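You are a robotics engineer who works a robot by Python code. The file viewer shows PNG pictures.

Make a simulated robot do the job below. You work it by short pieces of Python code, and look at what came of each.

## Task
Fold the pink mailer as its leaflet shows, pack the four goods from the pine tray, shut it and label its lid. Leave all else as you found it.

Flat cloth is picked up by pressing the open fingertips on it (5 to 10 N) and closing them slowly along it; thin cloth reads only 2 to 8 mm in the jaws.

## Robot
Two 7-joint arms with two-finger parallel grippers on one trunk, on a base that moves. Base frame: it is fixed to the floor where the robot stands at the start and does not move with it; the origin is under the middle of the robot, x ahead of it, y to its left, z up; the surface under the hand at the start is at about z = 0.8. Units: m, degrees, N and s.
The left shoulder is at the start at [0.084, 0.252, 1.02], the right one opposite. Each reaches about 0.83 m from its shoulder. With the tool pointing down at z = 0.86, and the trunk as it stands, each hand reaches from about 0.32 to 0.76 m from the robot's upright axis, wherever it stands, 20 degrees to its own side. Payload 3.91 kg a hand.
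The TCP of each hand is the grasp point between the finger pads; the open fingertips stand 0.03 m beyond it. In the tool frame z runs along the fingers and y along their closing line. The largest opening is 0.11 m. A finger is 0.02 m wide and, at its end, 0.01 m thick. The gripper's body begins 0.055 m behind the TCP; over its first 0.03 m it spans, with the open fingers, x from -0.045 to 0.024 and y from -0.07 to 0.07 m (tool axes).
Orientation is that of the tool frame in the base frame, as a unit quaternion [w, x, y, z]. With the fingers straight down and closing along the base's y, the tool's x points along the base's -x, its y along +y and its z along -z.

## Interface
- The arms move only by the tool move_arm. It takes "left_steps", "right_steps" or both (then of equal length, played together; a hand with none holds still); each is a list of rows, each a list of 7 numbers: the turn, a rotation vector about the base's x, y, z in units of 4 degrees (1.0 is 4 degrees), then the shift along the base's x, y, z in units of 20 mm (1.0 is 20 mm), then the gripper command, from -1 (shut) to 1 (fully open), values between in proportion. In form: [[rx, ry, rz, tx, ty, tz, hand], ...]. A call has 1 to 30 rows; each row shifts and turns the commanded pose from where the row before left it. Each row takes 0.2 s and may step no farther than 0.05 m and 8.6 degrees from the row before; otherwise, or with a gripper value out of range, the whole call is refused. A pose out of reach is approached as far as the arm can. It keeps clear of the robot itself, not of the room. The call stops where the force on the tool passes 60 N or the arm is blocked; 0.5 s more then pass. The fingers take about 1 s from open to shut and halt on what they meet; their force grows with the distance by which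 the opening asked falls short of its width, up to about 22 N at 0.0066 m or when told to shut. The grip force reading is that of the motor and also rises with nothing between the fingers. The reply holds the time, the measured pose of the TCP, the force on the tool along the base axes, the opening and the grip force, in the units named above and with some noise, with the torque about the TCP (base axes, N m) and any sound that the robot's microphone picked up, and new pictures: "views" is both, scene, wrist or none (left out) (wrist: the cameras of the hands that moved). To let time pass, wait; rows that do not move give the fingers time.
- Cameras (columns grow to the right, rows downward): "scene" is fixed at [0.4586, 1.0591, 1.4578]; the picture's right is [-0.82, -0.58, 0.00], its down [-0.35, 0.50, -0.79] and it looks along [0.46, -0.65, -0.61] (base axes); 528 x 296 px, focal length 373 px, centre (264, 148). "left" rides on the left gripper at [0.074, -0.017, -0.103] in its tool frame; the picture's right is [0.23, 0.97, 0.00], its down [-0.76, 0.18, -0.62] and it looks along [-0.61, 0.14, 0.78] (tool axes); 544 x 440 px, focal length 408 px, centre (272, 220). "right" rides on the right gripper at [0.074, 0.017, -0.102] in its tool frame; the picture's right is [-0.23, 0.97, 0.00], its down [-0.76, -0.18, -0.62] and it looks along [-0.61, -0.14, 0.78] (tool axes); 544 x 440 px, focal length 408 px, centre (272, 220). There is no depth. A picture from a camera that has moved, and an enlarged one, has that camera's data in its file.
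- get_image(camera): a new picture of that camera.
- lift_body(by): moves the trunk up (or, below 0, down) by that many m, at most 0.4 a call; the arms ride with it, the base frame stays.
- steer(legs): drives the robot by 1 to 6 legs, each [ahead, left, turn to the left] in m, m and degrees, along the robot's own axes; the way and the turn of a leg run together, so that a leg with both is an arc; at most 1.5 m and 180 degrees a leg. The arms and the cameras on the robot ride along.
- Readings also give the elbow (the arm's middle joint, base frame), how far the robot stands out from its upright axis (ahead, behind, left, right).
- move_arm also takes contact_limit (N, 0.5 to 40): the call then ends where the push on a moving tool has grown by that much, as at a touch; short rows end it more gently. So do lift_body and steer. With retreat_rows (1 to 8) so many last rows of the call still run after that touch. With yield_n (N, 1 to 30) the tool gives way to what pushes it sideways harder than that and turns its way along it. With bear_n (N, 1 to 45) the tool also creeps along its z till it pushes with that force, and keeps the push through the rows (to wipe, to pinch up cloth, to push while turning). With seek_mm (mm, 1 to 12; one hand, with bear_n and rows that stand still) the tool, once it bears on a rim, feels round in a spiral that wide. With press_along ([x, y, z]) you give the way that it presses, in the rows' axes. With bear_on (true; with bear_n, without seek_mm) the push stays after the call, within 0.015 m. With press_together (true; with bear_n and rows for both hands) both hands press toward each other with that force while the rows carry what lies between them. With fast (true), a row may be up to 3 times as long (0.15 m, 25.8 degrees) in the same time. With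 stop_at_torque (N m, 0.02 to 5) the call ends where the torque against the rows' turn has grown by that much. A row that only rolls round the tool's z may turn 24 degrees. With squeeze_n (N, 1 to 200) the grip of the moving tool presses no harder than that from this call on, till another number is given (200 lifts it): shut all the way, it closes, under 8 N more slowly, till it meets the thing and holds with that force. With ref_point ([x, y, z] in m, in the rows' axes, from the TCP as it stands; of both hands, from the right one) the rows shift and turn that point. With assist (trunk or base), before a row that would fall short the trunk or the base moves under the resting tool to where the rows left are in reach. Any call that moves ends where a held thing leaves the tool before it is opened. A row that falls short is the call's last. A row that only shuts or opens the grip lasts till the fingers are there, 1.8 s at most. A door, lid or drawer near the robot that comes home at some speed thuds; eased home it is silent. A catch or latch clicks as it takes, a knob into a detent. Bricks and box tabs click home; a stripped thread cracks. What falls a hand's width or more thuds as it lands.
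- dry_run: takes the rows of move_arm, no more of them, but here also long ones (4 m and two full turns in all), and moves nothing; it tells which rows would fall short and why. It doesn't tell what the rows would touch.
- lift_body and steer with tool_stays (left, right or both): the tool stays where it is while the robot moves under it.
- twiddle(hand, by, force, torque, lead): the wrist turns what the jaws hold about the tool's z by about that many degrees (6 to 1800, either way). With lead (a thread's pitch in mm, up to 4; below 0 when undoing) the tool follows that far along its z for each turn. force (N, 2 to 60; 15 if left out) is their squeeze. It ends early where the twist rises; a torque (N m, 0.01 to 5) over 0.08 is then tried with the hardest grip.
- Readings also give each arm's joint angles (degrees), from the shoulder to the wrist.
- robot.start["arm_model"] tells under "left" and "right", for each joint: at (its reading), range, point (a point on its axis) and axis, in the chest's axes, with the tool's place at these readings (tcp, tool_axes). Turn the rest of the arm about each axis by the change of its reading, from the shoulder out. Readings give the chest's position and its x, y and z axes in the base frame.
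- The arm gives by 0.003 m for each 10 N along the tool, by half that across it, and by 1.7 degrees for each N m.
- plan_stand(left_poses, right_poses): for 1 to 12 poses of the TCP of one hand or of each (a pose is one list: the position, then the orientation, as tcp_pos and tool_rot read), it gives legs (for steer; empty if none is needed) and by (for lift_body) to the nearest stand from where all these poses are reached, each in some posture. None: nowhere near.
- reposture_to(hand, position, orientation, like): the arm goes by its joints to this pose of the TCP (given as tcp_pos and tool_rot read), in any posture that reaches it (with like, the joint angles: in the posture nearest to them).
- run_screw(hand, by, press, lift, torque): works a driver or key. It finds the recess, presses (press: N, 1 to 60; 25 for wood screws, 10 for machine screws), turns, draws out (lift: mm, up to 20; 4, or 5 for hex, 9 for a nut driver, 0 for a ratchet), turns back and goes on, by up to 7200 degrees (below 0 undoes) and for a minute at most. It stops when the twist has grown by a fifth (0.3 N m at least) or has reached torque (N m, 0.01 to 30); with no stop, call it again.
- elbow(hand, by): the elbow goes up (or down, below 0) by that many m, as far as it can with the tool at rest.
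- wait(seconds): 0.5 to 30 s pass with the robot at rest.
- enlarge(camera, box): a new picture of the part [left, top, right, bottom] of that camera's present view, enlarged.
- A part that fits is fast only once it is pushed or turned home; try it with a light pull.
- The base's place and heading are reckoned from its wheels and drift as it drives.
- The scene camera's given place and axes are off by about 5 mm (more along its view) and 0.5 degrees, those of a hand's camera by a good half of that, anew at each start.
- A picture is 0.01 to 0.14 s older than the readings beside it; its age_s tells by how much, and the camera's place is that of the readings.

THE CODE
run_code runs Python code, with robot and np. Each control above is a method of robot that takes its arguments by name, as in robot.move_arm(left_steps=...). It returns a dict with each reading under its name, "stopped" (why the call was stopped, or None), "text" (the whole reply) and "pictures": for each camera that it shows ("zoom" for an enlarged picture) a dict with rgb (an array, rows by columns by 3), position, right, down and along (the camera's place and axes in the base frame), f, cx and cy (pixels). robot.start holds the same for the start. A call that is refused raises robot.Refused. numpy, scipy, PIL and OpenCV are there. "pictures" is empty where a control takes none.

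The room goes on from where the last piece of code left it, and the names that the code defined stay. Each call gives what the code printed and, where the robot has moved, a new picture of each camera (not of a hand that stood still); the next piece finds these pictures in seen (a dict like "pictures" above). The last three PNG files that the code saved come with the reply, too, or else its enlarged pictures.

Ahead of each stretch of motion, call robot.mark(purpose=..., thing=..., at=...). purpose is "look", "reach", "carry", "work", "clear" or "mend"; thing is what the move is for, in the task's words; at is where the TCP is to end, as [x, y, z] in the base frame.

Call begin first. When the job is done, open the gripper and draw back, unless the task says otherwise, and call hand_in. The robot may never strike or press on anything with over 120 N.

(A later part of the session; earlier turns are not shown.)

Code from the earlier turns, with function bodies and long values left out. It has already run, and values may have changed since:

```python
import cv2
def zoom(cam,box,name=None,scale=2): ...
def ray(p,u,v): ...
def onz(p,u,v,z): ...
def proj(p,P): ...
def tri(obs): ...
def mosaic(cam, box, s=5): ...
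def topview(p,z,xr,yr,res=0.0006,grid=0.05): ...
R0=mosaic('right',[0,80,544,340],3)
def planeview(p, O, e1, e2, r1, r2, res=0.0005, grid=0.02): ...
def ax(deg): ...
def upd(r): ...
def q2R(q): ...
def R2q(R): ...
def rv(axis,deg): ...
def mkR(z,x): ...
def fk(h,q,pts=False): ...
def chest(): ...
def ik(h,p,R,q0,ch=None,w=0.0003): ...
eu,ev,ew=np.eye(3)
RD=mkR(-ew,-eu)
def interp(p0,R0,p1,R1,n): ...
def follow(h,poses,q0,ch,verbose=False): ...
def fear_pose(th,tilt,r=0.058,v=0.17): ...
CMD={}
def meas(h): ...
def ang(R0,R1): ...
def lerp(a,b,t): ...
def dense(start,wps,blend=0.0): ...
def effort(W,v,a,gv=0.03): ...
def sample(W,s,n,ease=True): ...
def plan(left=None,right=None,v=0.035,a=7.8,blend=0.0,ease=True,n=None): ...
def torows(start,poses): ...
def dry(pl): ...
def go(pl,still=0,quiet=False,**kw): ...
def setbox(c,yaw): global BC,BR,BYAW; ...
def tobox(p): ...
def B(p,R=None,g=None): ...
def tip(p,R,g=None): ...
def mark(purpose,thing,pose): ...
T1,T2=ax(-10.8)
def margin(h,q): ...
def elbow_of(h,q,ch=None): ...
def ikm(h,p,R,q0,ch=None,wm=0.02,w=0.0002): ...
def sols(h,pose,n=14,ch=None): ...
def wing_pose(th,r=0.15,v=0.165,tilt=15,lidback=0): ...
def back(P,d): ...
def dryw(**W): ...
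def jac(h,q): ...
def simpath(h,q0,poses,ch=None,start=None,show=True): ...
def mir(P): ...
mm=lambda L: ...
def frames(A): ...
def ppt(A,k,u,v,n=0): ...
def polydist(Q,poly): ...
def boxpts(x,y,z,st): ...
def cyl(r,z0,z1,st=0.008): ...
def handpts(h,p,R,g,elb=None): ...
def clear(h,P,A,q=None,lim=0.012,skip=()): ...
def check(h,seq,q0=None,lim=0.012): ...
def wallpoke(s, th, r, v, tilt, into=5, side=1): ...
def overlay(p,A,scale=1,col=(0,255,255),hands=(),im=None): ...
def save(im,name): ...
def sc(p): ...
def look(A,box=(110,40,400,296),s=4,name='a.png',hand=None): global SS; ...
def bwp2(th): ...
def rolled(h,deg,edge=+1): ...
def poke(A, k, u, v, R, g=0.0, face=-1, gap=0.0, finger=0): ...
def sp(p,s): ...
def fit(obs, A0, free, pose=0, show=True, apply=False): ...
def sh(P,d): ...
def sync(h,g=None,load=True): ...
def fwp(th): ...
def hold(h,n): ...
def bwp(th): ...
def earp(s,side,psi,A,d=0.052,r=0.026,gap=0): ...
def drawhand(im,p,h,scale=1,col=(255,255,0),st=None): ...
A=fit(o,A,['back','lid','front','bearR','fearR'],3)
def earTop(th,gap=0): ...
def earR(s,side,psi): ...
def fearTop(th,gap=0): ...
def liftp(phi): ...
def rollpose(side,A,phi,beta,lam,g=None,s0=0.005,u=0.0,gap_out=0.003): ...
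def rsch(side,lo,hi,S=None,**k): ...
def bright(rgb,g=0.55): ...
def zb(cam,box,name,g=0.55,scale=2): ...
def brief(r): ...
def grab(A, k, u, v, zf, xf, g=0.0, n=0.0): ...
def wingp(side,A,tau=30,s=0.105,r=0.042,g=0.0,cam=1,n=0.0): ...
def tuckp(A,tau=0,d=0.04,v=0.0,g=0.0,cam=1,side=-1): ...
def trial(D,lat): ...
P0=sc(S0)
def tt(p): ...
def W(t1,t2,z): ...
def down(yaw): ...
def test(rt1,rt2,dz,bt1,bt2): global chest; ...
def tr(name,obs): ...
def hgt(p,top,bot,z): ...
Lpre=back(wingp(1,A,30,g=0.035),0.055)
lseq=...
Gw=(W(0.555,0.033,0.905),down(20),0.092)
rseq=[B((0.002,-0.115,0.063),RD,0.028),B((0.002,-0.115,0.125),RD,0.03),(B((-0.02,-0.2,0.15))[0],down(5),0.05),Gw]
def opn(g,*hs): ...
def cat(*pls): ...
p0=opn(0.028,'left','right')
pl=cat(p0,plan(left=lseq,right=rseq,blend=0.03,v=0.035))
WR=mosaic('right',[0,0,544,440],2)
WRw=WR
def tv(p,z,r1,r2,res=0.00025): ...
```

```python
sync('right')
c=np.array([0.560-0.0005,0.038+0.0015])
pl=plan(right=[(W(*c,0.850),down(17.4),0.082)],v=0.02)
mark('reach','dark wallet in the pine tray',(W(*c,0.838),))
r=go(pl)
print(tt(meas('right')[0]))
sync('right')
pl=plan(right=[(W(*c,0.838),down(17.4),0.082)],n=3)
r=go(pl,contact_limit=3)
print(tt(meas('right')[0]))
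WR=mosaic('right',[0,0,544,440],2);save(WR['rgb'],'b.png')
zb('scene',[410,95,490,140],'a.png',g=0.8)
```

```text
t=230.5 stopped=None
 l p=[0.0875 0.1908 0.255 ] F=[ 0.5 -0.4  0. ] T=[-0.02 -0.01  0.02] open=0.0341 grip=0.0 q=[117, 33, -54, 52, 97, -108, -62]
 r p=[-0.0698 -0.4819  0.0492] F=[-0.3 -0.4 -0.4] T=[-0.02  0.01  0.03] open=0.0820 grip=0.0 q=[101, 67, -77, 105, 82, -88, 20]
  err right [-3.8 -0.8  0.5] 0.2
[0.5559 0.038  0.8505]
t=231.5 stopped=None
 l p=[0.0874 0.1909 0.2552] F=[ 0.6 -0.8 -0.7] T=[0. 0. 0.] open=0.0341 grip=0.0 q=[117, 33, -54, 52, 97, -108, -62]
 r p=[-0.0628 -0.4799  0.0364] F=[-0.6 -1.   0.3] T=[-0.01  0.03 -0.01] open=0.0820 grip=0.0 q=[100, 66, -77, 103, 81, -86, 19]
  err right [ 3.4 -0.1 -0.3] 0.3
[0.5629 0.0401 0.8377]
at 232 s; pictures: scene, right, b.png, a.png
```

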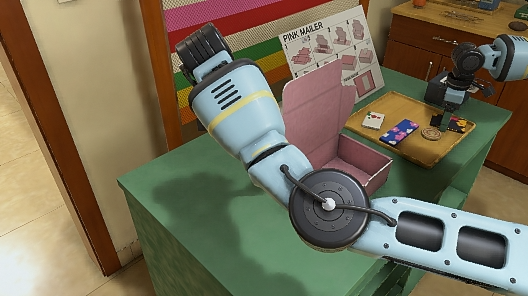

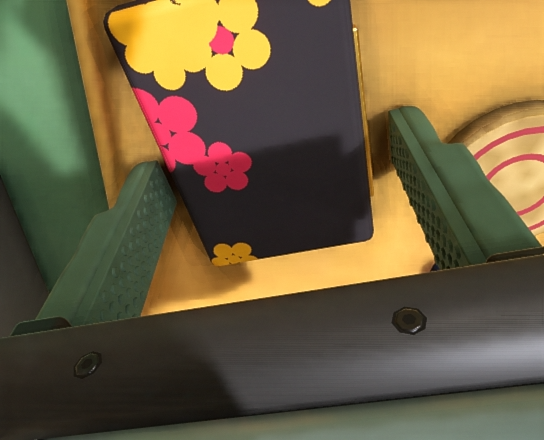

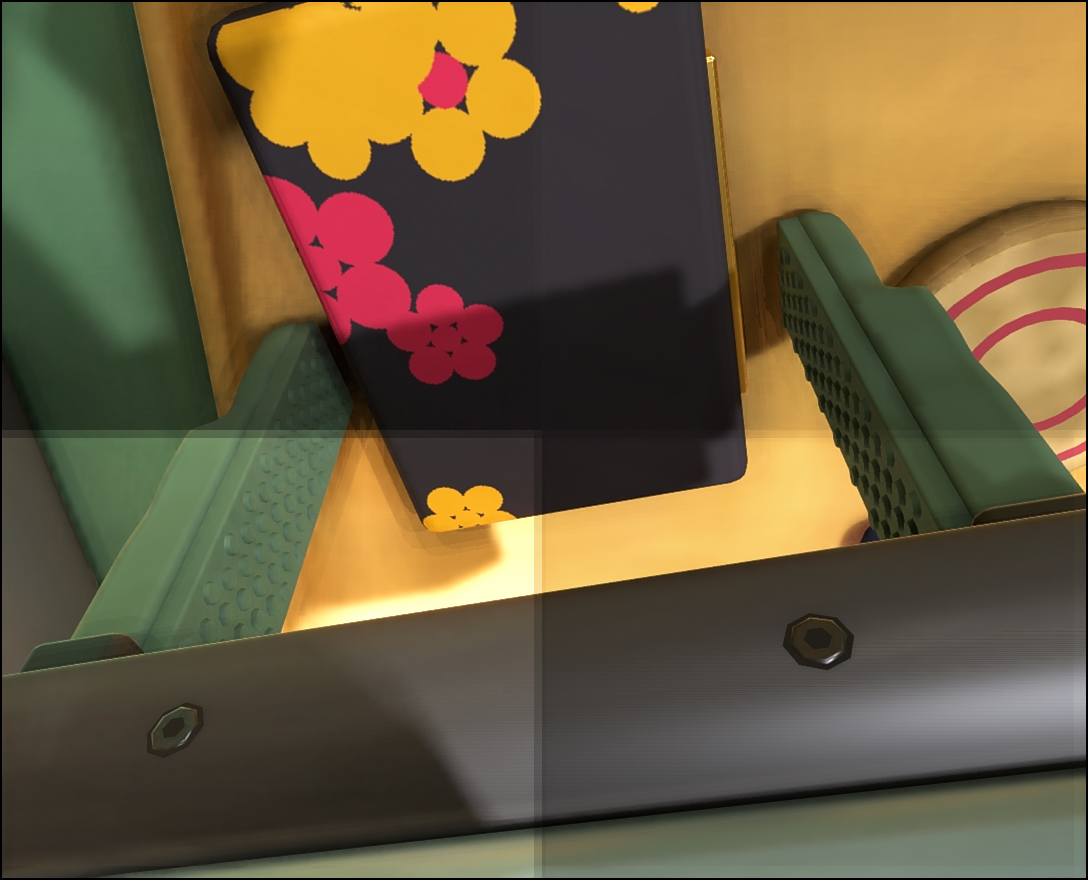

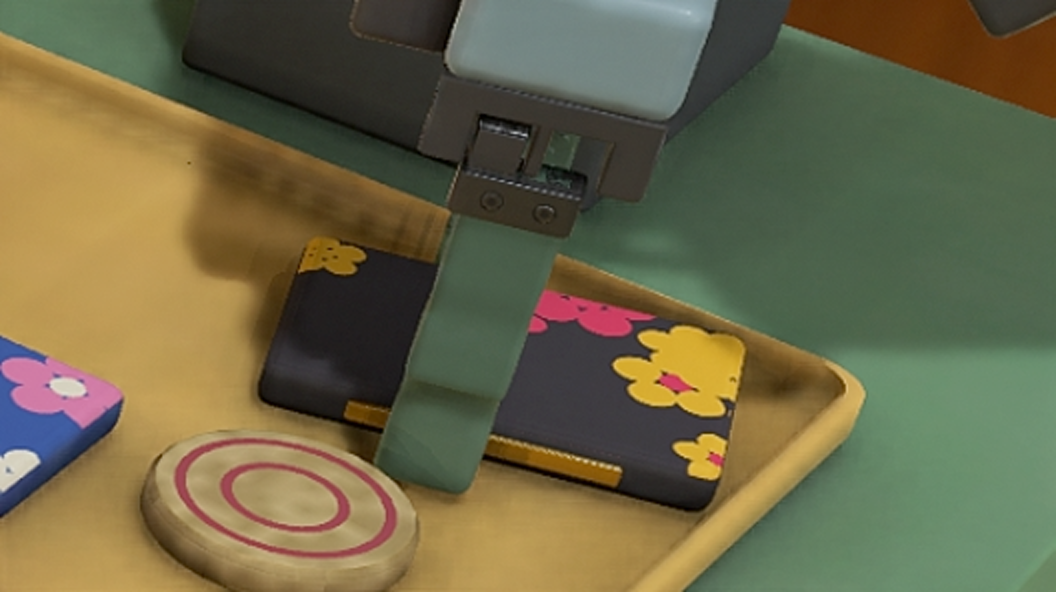

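```python
tr('flower',[(WRw,508,45),(WR,443,80)]);tr('flower2',[(WRw,494,228),(WR,445,335)]);tr('flower3',[(WRw,497,370),(WR,463,513)])
mark('reach','dark wallet in the pine tray',CMD['right'])
pl=plan(right=[sh((CMD['right'][0],CMD['right'][1],0.074),(0.0005,-0.002,-0.0005))],n=1)
r=go(cat(pl,{'right':[(pl['right'][0][0],pl['right'][0][1],0.0)]}))
print(tt(meas('right')[0]))
WR=mosaic('right',[0,0,544,440],2);save(WR['rgb'],'b.png')
```

```text
flower [0.5122 0.0225 0.8473] [[0.3, 0.9], [-0.8, -1.6]]
flower2 [0.5536 0.022  0.8331] [[-2.1, -1.3], [3.1, 1.6]]
flower3 [0.5937 0.0255 0.8306] [[-3.2, -1.2], [4.4, 1.4]]
t=232.6 stopped=None
 l p=[0.0874 0.1908 0.2552] F=[ 0.1 -0.6 -0.1] T=[-0.02 -0.01  0.  ] open=0.0341 grip=0.1 q=[117, 33, -54, 52, 97, -108, -62]
 r p=[-0.063  -0.4826  0.0361] F=[ 0.7 -0.7 -0.7] T=[ 0.02 -0.01 -0.02] open=0.0686 grip=21.7 q=[100, 66, -77, 103, 81, -86, 19]
  err right [ 2.7 -0.6 -0.1] 0.3
[0.5628 0.0374 0.8374]
at 233 s; pictures: scene, right, b.png
```

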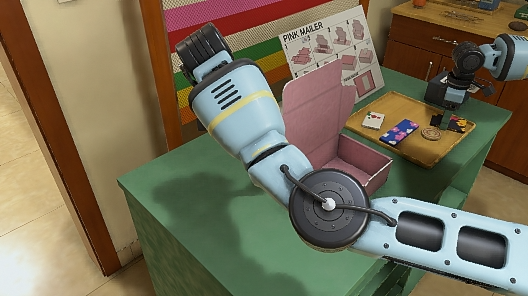

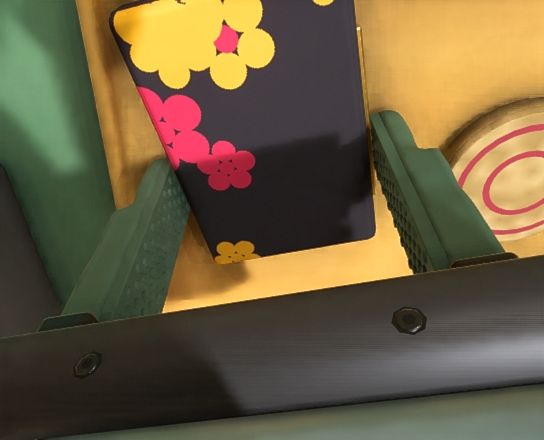

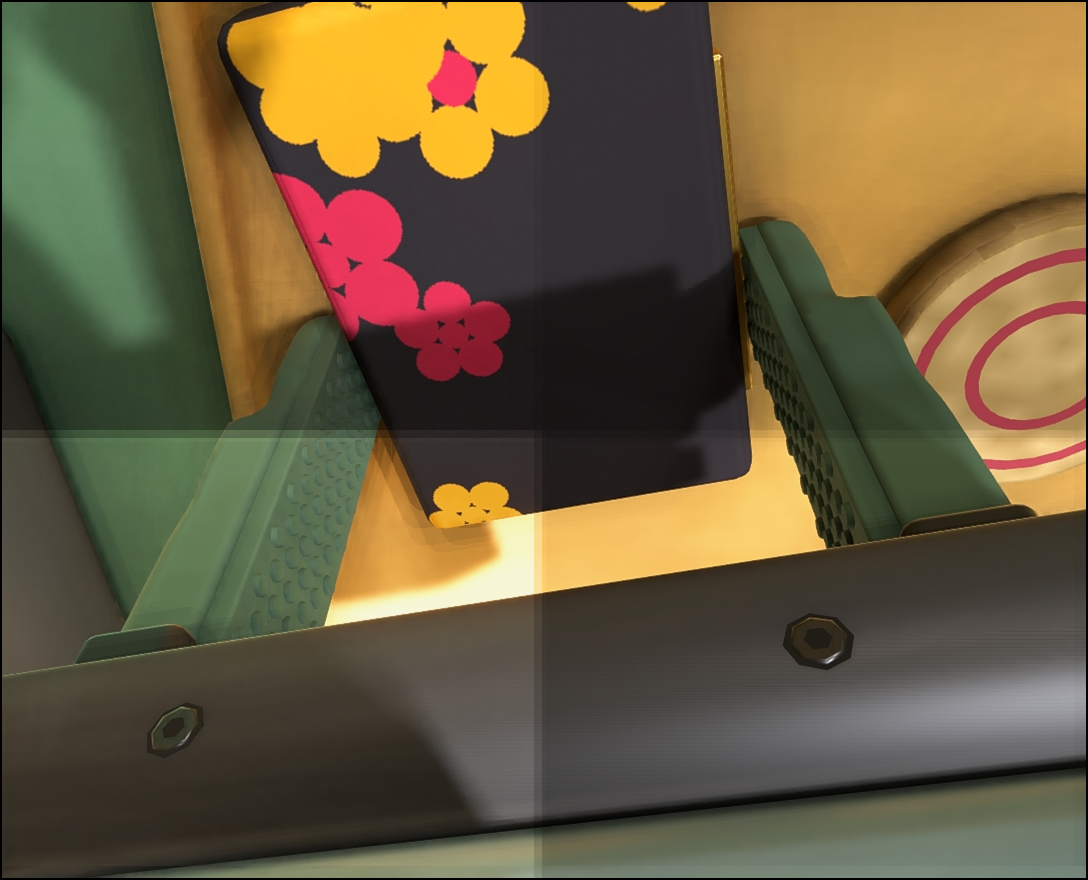

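```python
def inhand(p,pts,zt):
    P,R=meas('right');return [np.round(R.T@(onz(p,a,b,P[2]-zt)-P),4).tolist() for a,b in pts]
print(inhand(WR,[(432,530),(753,478),(218,25)],0.020))
def carry(dst,g=0.0,top=0.15):
    P=CMD['right'];b=tobox(P[0]);d=tobox(dst[0])
    R1=lerp((0,P[1],0),(0,dst[1],0),0.08)[1];R2=lerp((0,P[1],0),(0,dst[1],0),0.75)[1]
    return [((P[0]+[0,0,0.06]),R1,g),(B((d[0]-0.012,min(-0.16,d[1]-0.08),top))[0],R2,g),(B((d[0]-0.004,d[1],top))[0],dst[1],g),dst]
D1=B((0.008,0.042,0.042),RD,0.0)
pl=plan(right=carry(D1),blend=0.04,v=0.033)
print(len(pl['right']))
check('right',[(p,A) for p in pl['right'][1::2]],lim=0.02)
dry(pl)
```

```text
[[-0.0395, -0.0341, 0.02], [-0.0403, 0.0335, 0.0202], [0.0606, -0.0325, 0.0197]]
22
[-0.065 -0.48   0.079] [104, 67, -75, 105, 84, -92, 21]  
[-0.055 -0.425  0.106] [107, 60, -74, 106, 85, -96, 31]  
[-0.043 -0.361  0.116] [109, 51, -75, 105, 85, -99, 41]  
[-0.03  -0.298  0.127] [111, 41, -75, 101, 85, -100, 50]  
[-0.018 -0.234  0.138] [113, 31, -76, 95, 85, -101, 56]  
[-0.007 -0.17   0.147] [115, 20, -76, 87, 85, -102, 61]  
[-0.002 -0.105  0.15 ] [116, 9, -77, 77, 84, -101, 64]  
[ 0.001 -0.039  0.15 ] [117, -2, -78, 65, 83, -100, 64]  
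[0.004 0.026 0.145] [119, -16, -79, 47, 81, -98, 61]  
[0.006 0.042 0.085] [114, -20, -82, 39, 79, -92, 58]  
[0.008 0.042 0.042] [110, -21, -84, 36, 77, -88, 57]  f+/base 9, f+/TABLE 12, f-/base 9, f-/TABLE 12, body/sideL 18, body/spineL 17, body/innerL 17
dry 22 rows (every 1): right hand would fall short: row 18, 19 (row 18: the arm would meet the robot's body; short by 0.007 m and 0.0 degrees; no clear posture reaches the last pose from here; it does with the base 0.1 m ahead and 0.0 to the left; it does with the tool turned by [9.0, -12.0, 0.0] degrees about the base axes; with assist the robot looks for a place from which the rows are in reach)
at 233 s; pictures: scene
```

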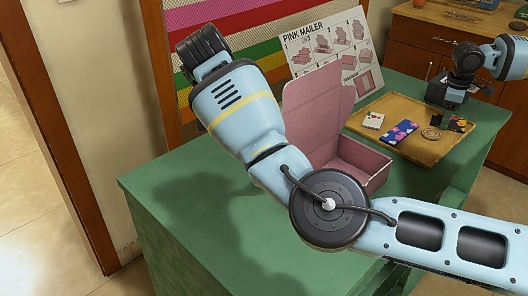

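```python
D1=B((0.008,0.030,0.042),RD,0.0)
wp=carry(D1,top=0.14);wp[2]=B((0.004,-0.02,0.135),RD,0);wp.insert(3,B((0.008,0.028,0.075),RD,0))
pl=plan(right=wp,blend=0.04,v=0.033)
print(len(pl['right']))
check('right',[(p,A) for p in pl['right'][-9:]],lim=0.02)
dry(pl)
```

```text
21
[-0.004 -0.148  0.139] [114, 16, -76, 84, 83, -101, 62]  
[-0.002 -0.117  0.138] [115, 11, -77, 79, 83, -101, 63]  
[ 0.    -0.085  0.137] [115, 6, -77, 74, 82, -100, 64]  
[ 0.002 -0.053  0.136] [116, 0, -78, 68, 81, -99, 65]  
[ 0.004 -0.023  0.127] [115, -5, -79, 61, 80, -98, 64]  
[0.006 0.002 0.107] [114, -10, -80, 54, 79, -96, 63]  
[0.007 0.02  0.082] [113, -15, -81, 47, 78, -93, 61]  
[0.008 0.029 0.056] [111, -17, -83, 43, 77, -90, 59]  
[0.008 0.03  0.042] [109, -18, -83, 41, 76, -89, 58]  f+/base 9, f+/TABLE 12, f-/base 9, f-/TABLE 12
dry 21 rows (every 1): right hand would fall short: row 20 (row 20: the arm would meet the robot's body; short by 0.015 m and 0.0 degrees; no clear posture reaches the last pose from here; it does with the base 0.1 m ahead and 0.0 to the left; it does with the tool turned by [15.0, -3.0, 0.0] degrees about the base axes; with assist the robot looks for a place from which the rows are in reach)
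at 233 s; pictures: scene
```

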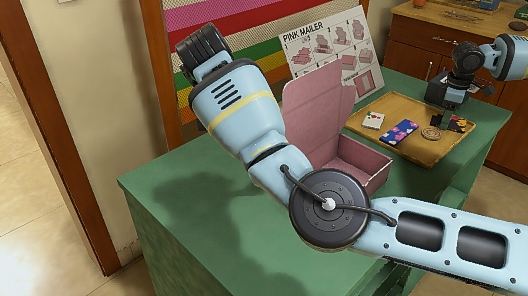

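```python
D1=B((0.009,-0.049,0.042),RD,0.0)
wp=carry(D1,top=0.14)
pl=plan(right=wp,blend=0.04,v=0.033)
print(len(pl['right']))
check('right',[(p,A) for p in pl['right'][-8:]],lim=0.015)
print([np.round(tobox(p[0]),3).tolist() for p in pl['right'][:4]])
dry(pl)
```

```text
19
[-0.006 -0.171  0.138] [114, 20, -76, 87, 83, -101, 60]  
[-0.002 -0.139  0.14 ] [114, 15, -77, 82, 83, -101, 62]  
[ 0.001 -0.106  0.14 ] [115, 9, -77, 77, 82, -101, 64]  
[ 0.003 -0.074  0.138] [115, 4, -78, 71, 82, -100, 65]  
[ 0.006 -0.052  0.117] [114, 0, -79, 66, 80, -98, 65]  
[ 0.007 -0.049  0.084] [111, -1, -81, 65, 78, -95, 64]  
[ 0.008 -0.049  0.057] [109, -1, -82, 64, 77, -92, 64]  
[ 0.009 -0.049  0.042] [108, -1, -83, 63, 76, -91, 63]  f+/base 9, f+/TABLE 12, f-/base 9, f-/TABLE 12
[[-0.066, -0.482, 0.051], [-0.065, -0.48, 0.078], [-0.061, -0.457, 0.099], [-0.055, -0.425, 0.104]]
dry 19 rows (every 1): every row is in reach
at 233 s; pictures: scene
```

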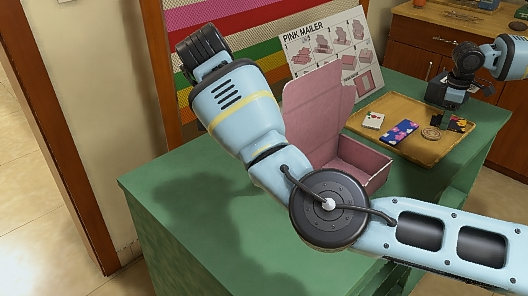

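```python
D1=B((0.008,-0.046,0.042),RD,0.0)
pl=plan(right=carry(D1,top=0.14),blend=0.04,v=0.033)
mark('carry','dark wallet, into the mailer',sh(D1,(0,0,-0.008)))
r=go(pl)
if not r['stopped']:
    r=go(plan(right=[sh(D1,(0,0,-0.0085))],n=3),contact_limit=2.5)
WR=robot.get_image(camera='right')['pictures']['right'];save(overlay(WR,A,2),'b.png')
zb('scene',[320,120,410,200],'a.png',g=0.7)
```

```text
t=237.1 stopped=None
 l p=[0.0874 0.1909 0.2552] F=[ 0.4  0.4 -0.3] T=[ 0.05  0.04 -0.01] open=0.0341 grip=0.1 q=[117, 33, -54, 52, 97, -108, -62]
 r p=[ 0.0114 -0.0454  0.0441] F=[ 0.4 -0.6 -0.9] T=[-0.    0.01 -0.01] open=0.0686 grip=22.1 q=[109, -2, -84, 62, 77, -90, 63]
  err right [ 3.4 -0.   2.1] 0.4
t=238.1 stopped=None
 l p=[0.0874 0.1909 0.2552] F=[-0.3 -0.2 -0.7] T=[-0.01  0.03  0.02] open=0.0341 grip=0.0 q=[117, 33, -54, 52, 97, -108, -62]
 r p=[ 0.0116 -0.0455  0.0341] F=[-0.6 -0.2 -0.9] T=[-0.    0.02  0.  ] open=0.0686 grip=21.9 q=[108, -2, -84, 61, 76, -90, 63]
  err right [ 3.6 -0.1  0.6] 0.4
at 238 s; pictures: scene, right, b.png, a.png
```

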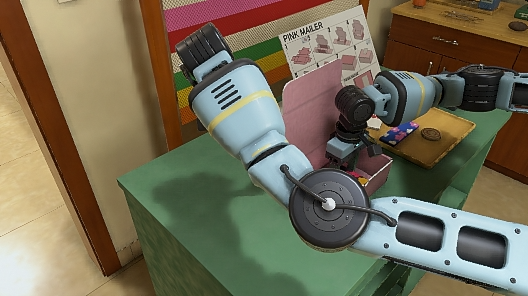

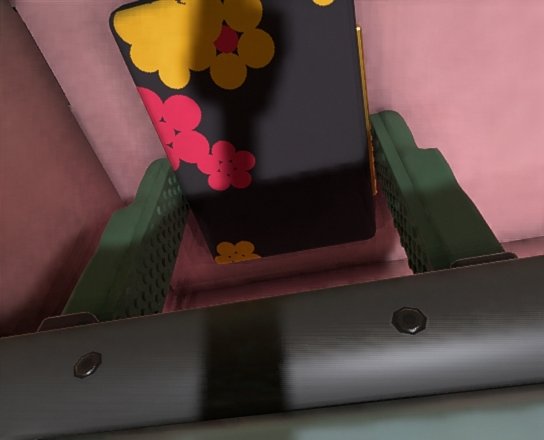

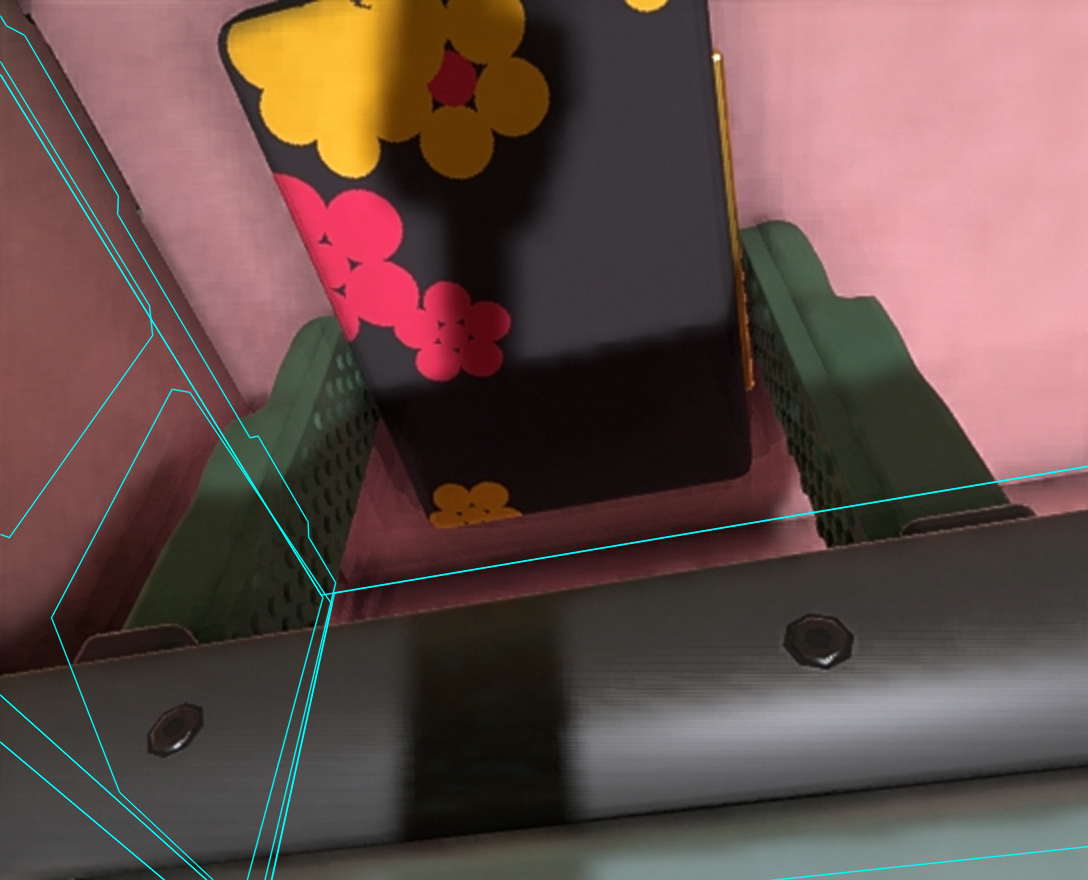

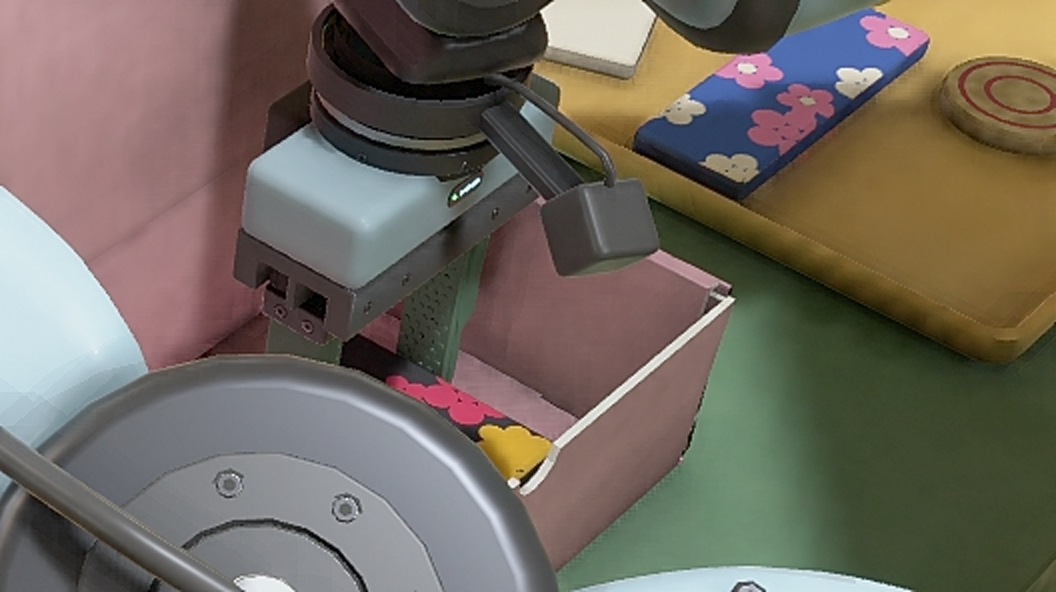

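```python
sync('right')
p0=opn(0.077,'right')
Gw=(W(0.728,0.173,0.885),down(111),0.075)
wp=[B((0.009,-0.0455,0.135),RD,0.077),(B((0.0,-0.16,0.145))[0],down(35),0.076),(B((0.02,-0.29,0.125))[0],down(85),0.075),Gw]
pl=plan(right=wp,blend=0.035,v=0.035)
print(len(pl['right']))
check('right',[(p,A) for p in pl['right'][1::2]],lim=0.02)
dry(pl)
```

```text
18
[ 0.01  -0.045  0.079] [112, -1, -82, 63, 79, -94, 64]  f-/bearR 14, f-/fearR 17, f-/sideR 17, f-/spineR 11, f-/innerR 10
[ 0.007 -0.069  0.136] [116, 3, -79, 69, 83, -99, 58]  
[ 0.003 -0.121  0.142] [116, 12, -78, 78, 84, -100, 43]  
[ 0.002 -0.169  0.142] [116, 19, -78, 84, 85, -100, 26]  
[ 0.008 -0.21   0.137] [115, 25, -78, 86, 85, -99, 7]  
[ 0.014 -0.25   0.131] [115, 30, -79, 87, 85, -99, -13]  
[ 0.028 -0.29   0.122] [114, 34, -79, 85, 85, -97, -34]  
[ 0.071 -0.326  0.1  ] [114, 32, -81, 72, 83, -94, -61]  
[ 0.103 -0.348  0.084] [113, 28, -81, 60, 82, -92, -80]  
dry 18 rows (every 1): every row is in reach
at 238 s; pictures: scene
```

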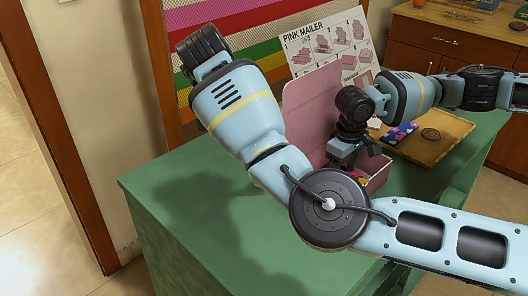

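```python
mark('clear','dark wallet, in the mailer',wp[0])
r=go(cat(p0,{'right':pl['right']}) ,still=0) if False else None
CMD['right']=(CMD['right'][0],CMD['right'][1],0.0)
mark('reach','white block in the pine tray',Gw)
r=go(cat(p0,pl))
WR=mosaic('right',[0,0,544,440],2)
save(tv(WR,0.817,(0.58,0.80),(0.09,0.29)),'a.png')
zb('scene',[320,120,410,200],'b.png',g=0.7)
```

```text
t=242.8 stopped=None
 l p=[0.0871 0.1905 0.2554] F=[-0.5  0.4  0.2] T=[ 0.01 -0.02  0.03] open=0.0341 grip=0.0 q=[117, 33, -54, 52, 97, -108, -62]
 r p=[ 0.1027 -0.3488  0.0833] F=[ 0.2 -0.3 -0.5] T=[-0.05  0.03  0.03] open=0.0746 grip=0.1 q=[113, 28, -80, 60, 81, -92, -80]
  err right [-0.8 -0.2 -0.4] 0.4
at 243 s; pictures: scene, right, a.png, b.png
```

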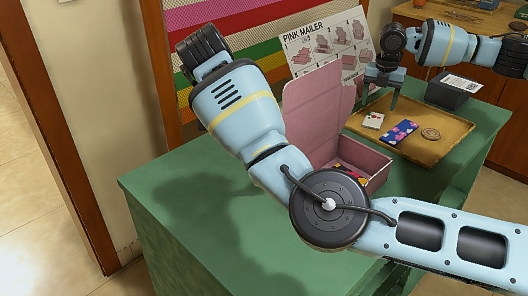

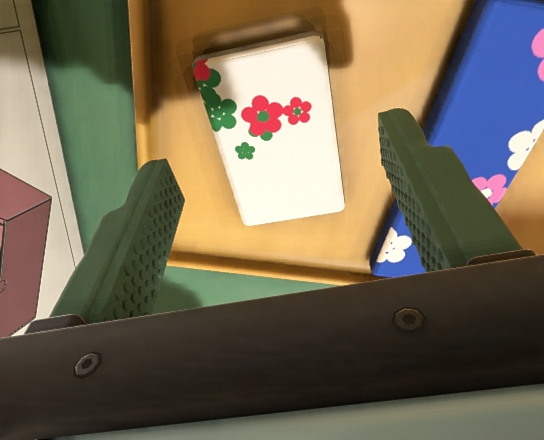

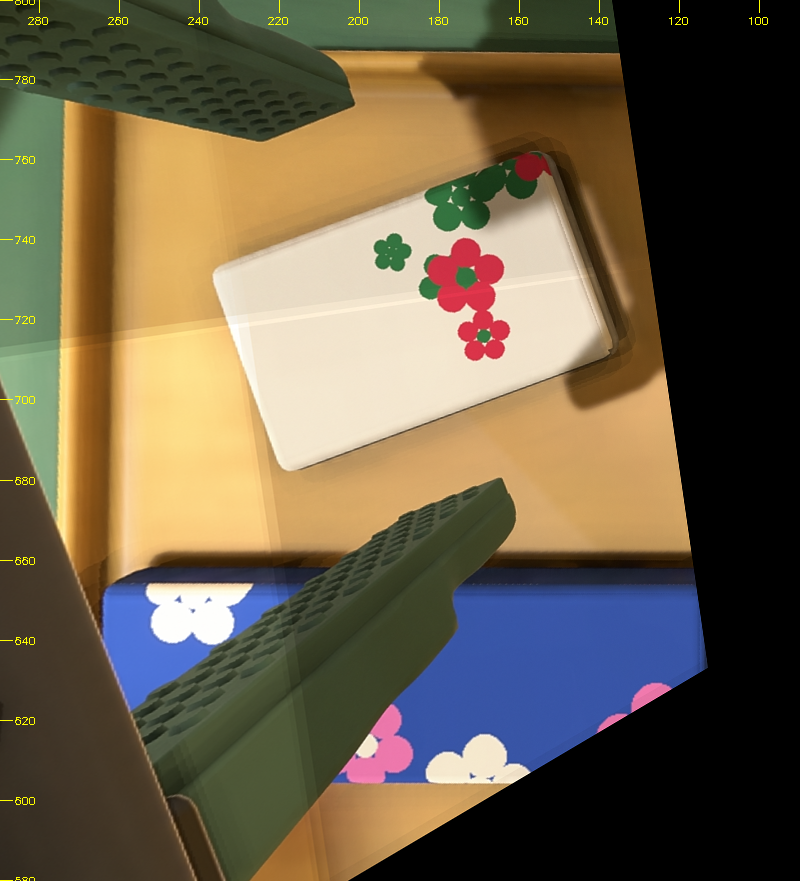

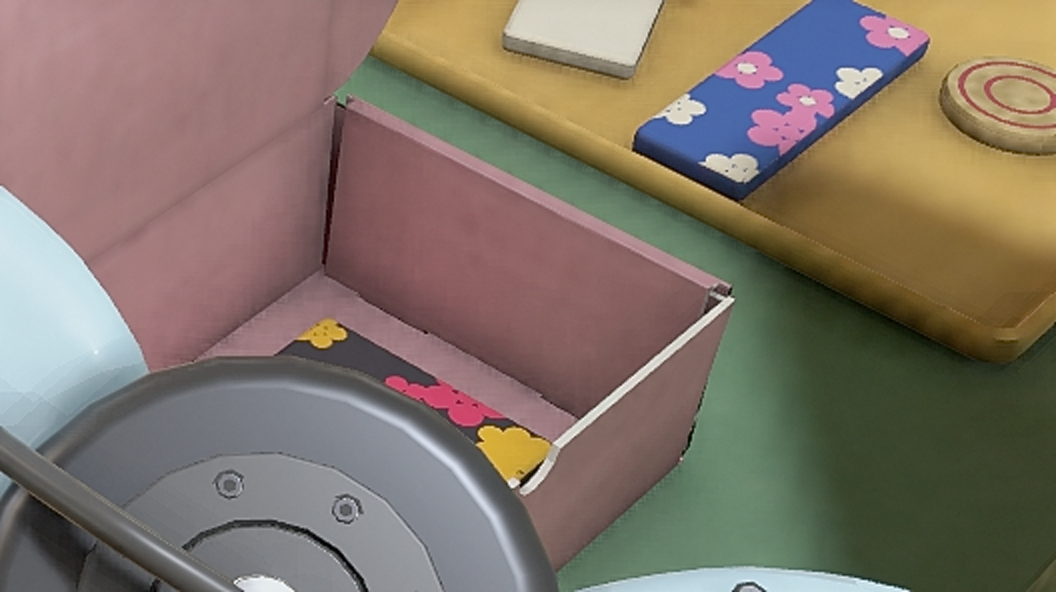

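```python
c=np.array([0.7223,0.1865])-0.026*np.array([np.cos(np.radians(110)),np.sin(np.radians(110))])+[-0.0005,0]
pl=plan(right=[(W(*c,0.86),down(110),0.066),(W(*c,0.847),down(110),0.065)],v=0.02)
mark('reach','white block in the pine tray',(W(*c,0.8375),))
r=go(pl)
r=go(plan(right=[(W(*c,0.8378),down(110),0.065)],n=2),contact_limit=3)
print(tt(meas('right')[0]),c)
if not r['stopped']:
    r=go(opn(0.0,'right'))
WR=mosaic('right',[0,0,544,440],2);save(WR['rgb'],'b.png')
D2=B((0.0,0.013,0.042),rv(ew,90)@RD,0.0)
wp=carry(D2,top=0.14);wp[2]=B((-0.004,-0.02,0.135),rv(ew,90)@RD,0);wp.insert(3,B((0.0,0.012,0.09),rv(ew,90)@RD,0))
pl=plan(right=wp,blend=0.04,v=0.033)
print(len(pl['right']))
check('right',[(p,A) for p in pl['right'][1:]],lim=0.015)
dry(pl)
```

```text
t=243.9 stopped=None
 l p=[0.0875 0.1909 0.2552] F=[-0.5  0.1 -0.8] T=[-0.04 -0.04  0.02] open=0.0341 grip=0.0 q=[118, 33, -54, 52, 97, -108, -62]
 r p=[ 0.1041 -0.3606  0.0459] F=[-0.7 -0.1 -0.9] T=[ 0.02 -0.03 -0.02] open=0.0656 grip=0.2 q=[110, 29, -82, 58, 81, -88, -81]
  err right [-2.1 -0.9  0.2] 0.4
t=244.7 stopped=None
 l p=[0.0874 0.1908 0.2552] F=[-0.3 -0.6  0.6] T=[0.   0.04 0.  ] open=0.0341 grip=0.0 q=[118, 33, -54, 52, 97, -108, -62]
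 r p=[ 0.1053 -0.3608  0.0367] F=[-0.   0.2  0. ] T=[ 0.01  0.01 -0.03] open=0.0656 grip=0.1 q=[110, 28, -82, 57, 81, -87, -82]
  err right [-1.  -1.3  0.2] 0.4
[0.7299 0.1606 0.838 ] [0.7307 0.1621]
t=245.6 stopped=None
 l p=[0.0874 0.1908 0.2552] F=[-0.  -0.1 -0. ] T=[0.02 0.04 0.01] open=0.0341 grip=0.0 q=[118, 33, -54, 52, 97, -108, -62]
 r p=[ 0.1054 -0.3607  0.0366] F=[-0.1  0.   0.1] T=[ 0.01 -0.01  0.02] open=0.0555 grip=22.3 q=[110, 28, -82, 57, 81, -87, -82]
  err right [-0.9 -1.2  0.1] 0.4
18
[ 0.105 -0.358  0.077] [113, 29, -81, 58, 82, -91, -79]  
[ 0.095 -0.34   0.099] [114, 29, -81, 63, 83, -94, -74]  
[ 0.079 -0.314  0.106] [115, 29, -80, 69, 83, -95, -66]  
[ 0.063 -0.287  0.112] [115, 29, -80, 74, 84, -96, -59]  
[ 0.048 -0.261  0.118] [115, 27, -80, 78, 84, -97, -52]  
[ 0.032 -0.234  0.124] [115, 26, -80, 81, 84, -97, -45]  
[ 0.016 -0.208  0.13 ] [115, 24, -80, 84, 85, -98, -39]  body/wingR 1
[ 0.001 -0.181  0.135] [116, 21, -79, 85, 85, -99, -33]  body/wingR 13
[-0.008 -0.151  0.138] [116, 17, -79, 85, 86, -99, -28]  
[-0.01  -0.12   0.139] [117, 13, -80, 81, 85, -99, -25]  
[-0.008 -0.089  0.137] [117, 7, -80, 76, 85, -98, -24]  
[-0.006 -0.057  0.136] [117, 2, -81, 71, 84, -98, -23]  
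[-0.004 -0.027  0.13 ] [117, -4, -81, 64, 84, -97, -24]  
[-0.002 -0.003  0.111] [116, -8, -82, 57, 82, -95, -25]  
[-0.     0.01   0.083] [114, -11, -84, 53, 81, -92, -26]  body/lid 13
[0.    0.013 0.056] [111, -12, -85, 51, 79, -90, -27]  body/lid 11
[-0.     0.013  0.042] [110, -12, -86, 51, 79, -89, -27]  f+/base 9, f+/TABLE 12, f-/base 9, f-/TABLE 12, body/lid 10
dry 18 rows (every 1): every row is in reach
at 246 s; pictures: scene, right, b.png
```

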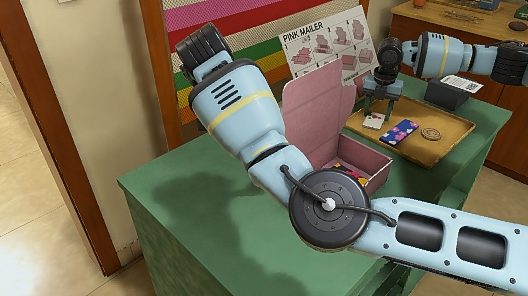

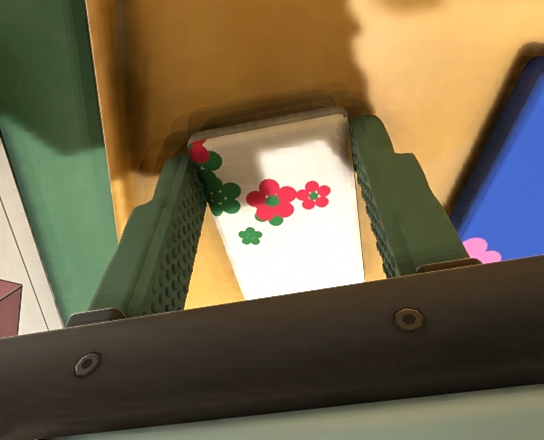

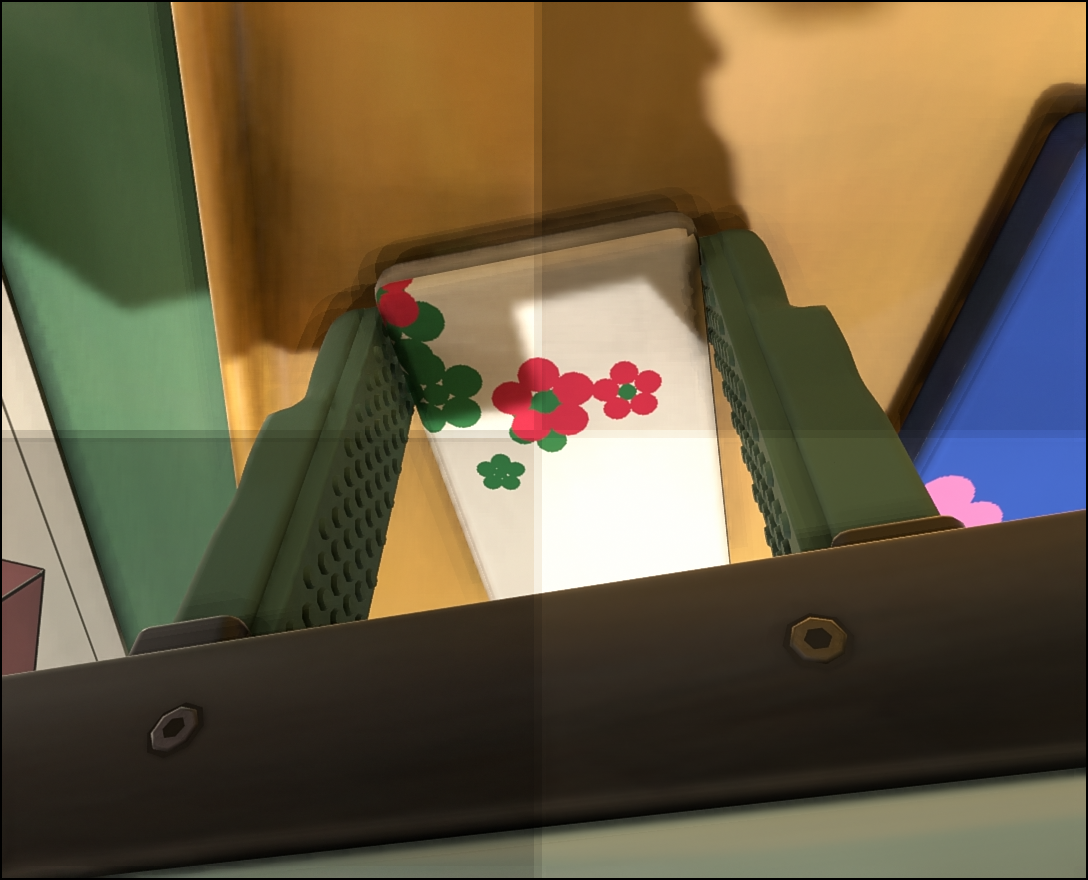

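```python
R90=rv(ew,90)@RD
wp=[wp[0],B((-0.008,-0.26,0.135),rv(ew,95)@RD,0),B((-0.006,-0.02,0.135),R90,0),B((0.0,0.012,0.09),R90,0),D2]
pl=plan(right=wp,blend=0.04,v=0.033)
print([c for p in pl['right'][:-3] for c in clear('right',(p[0],p[1],0.055),A,None,0.018)])
mark('carry','white block, into the mailer',sh(D2,(0,0,-0.007)))
r=go(pl)
if not r['stopped']:
    r=go(plan(right=[sh(D2,(0,0,-0.008))],n=2),contact_limit=2.5)
WR=robot.get_image(camera='right')['pictures']['right'];save(overlay(WR,A,2),'b.png')
```

```text
[]
t=247.4 stopped=stopped in row 7 (right hand): the held thing left the tool; the commanded pose is now the measured one
 l p=[0.0879 0.1895 0.2568] F=[-0.8  0.2  0.1] T=[ 0.01 -0.01  0.  ] open=0.0341 grip=0.0 q=[118, 33, -54, 52, 97, -108, -62]
 r p=[ 0.0297 -0.2934  0.1222] F=[-0.1 -0.3  0.4] T=[ 0.03  0.02 -0.05] open=0.0000 grip=15.0 q=[115, 34, -79, 85, 84, -98, -49]
  err right [ -25.5 -306.8   80.2] 9.3
at 247 s; pictures: scene, right, b.png
```

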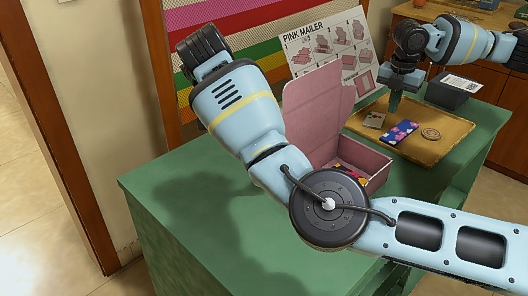

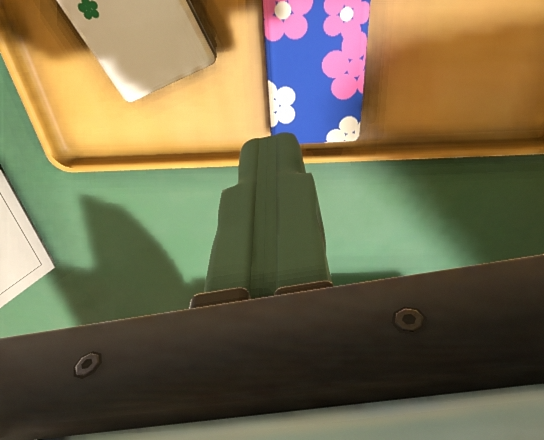

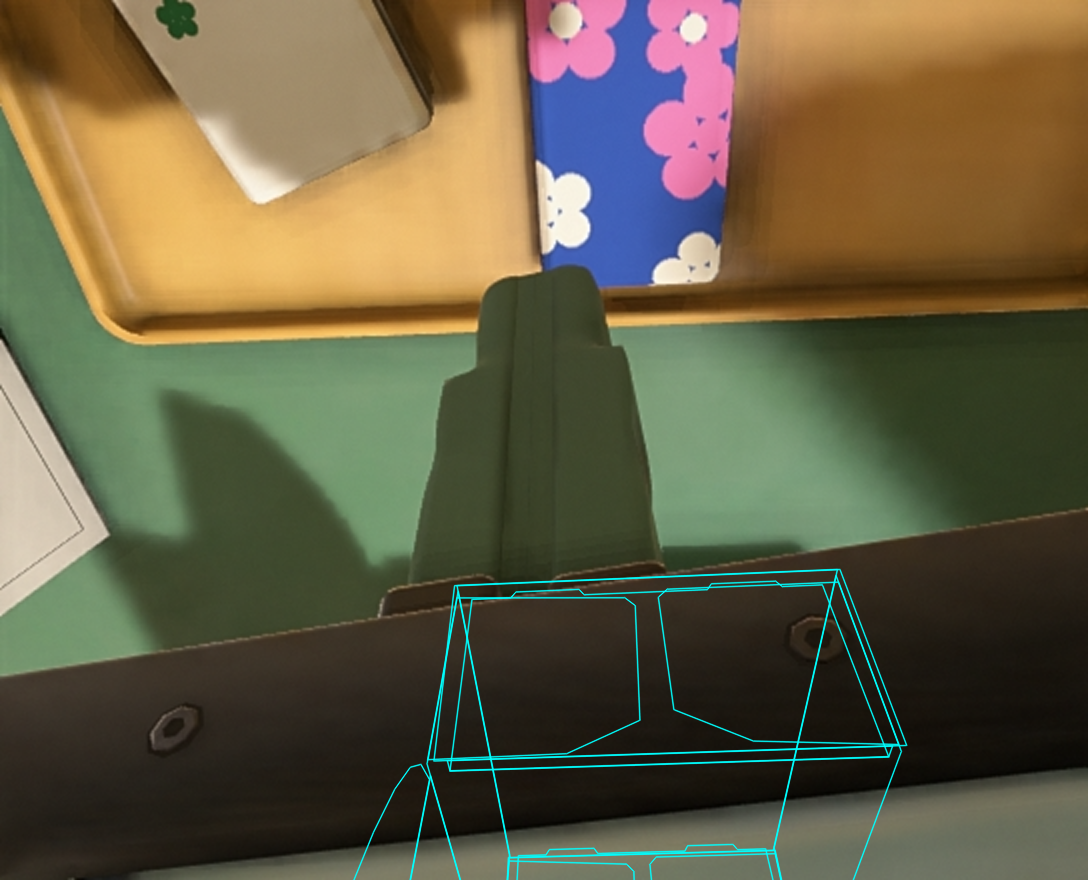

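```python
WR2=mosaic('right',[0,0,544,220],2)
SG=sc(mosaic('scene',[350,95,450,155],6));SG2=sp(SG,2);SG2['rgb']=cv2.resize(SG['rgb'],None,fx=2,fy=2,interpolation=cv2.INTER_CUBIC)
save(SG2['rgb'],'b.png');save(WR2['rgb'],'c.png')
save(np.hstack([tv(WR2,0.814,(0.58,0.80),(0.11,0.29),0.0003),tv(SG2,0.814,(0.58,0.80),(0.11,0.29),0.0003)]),'a.png')
```

```text
at 247 s; pictures: b.png, c.png, a.png
```

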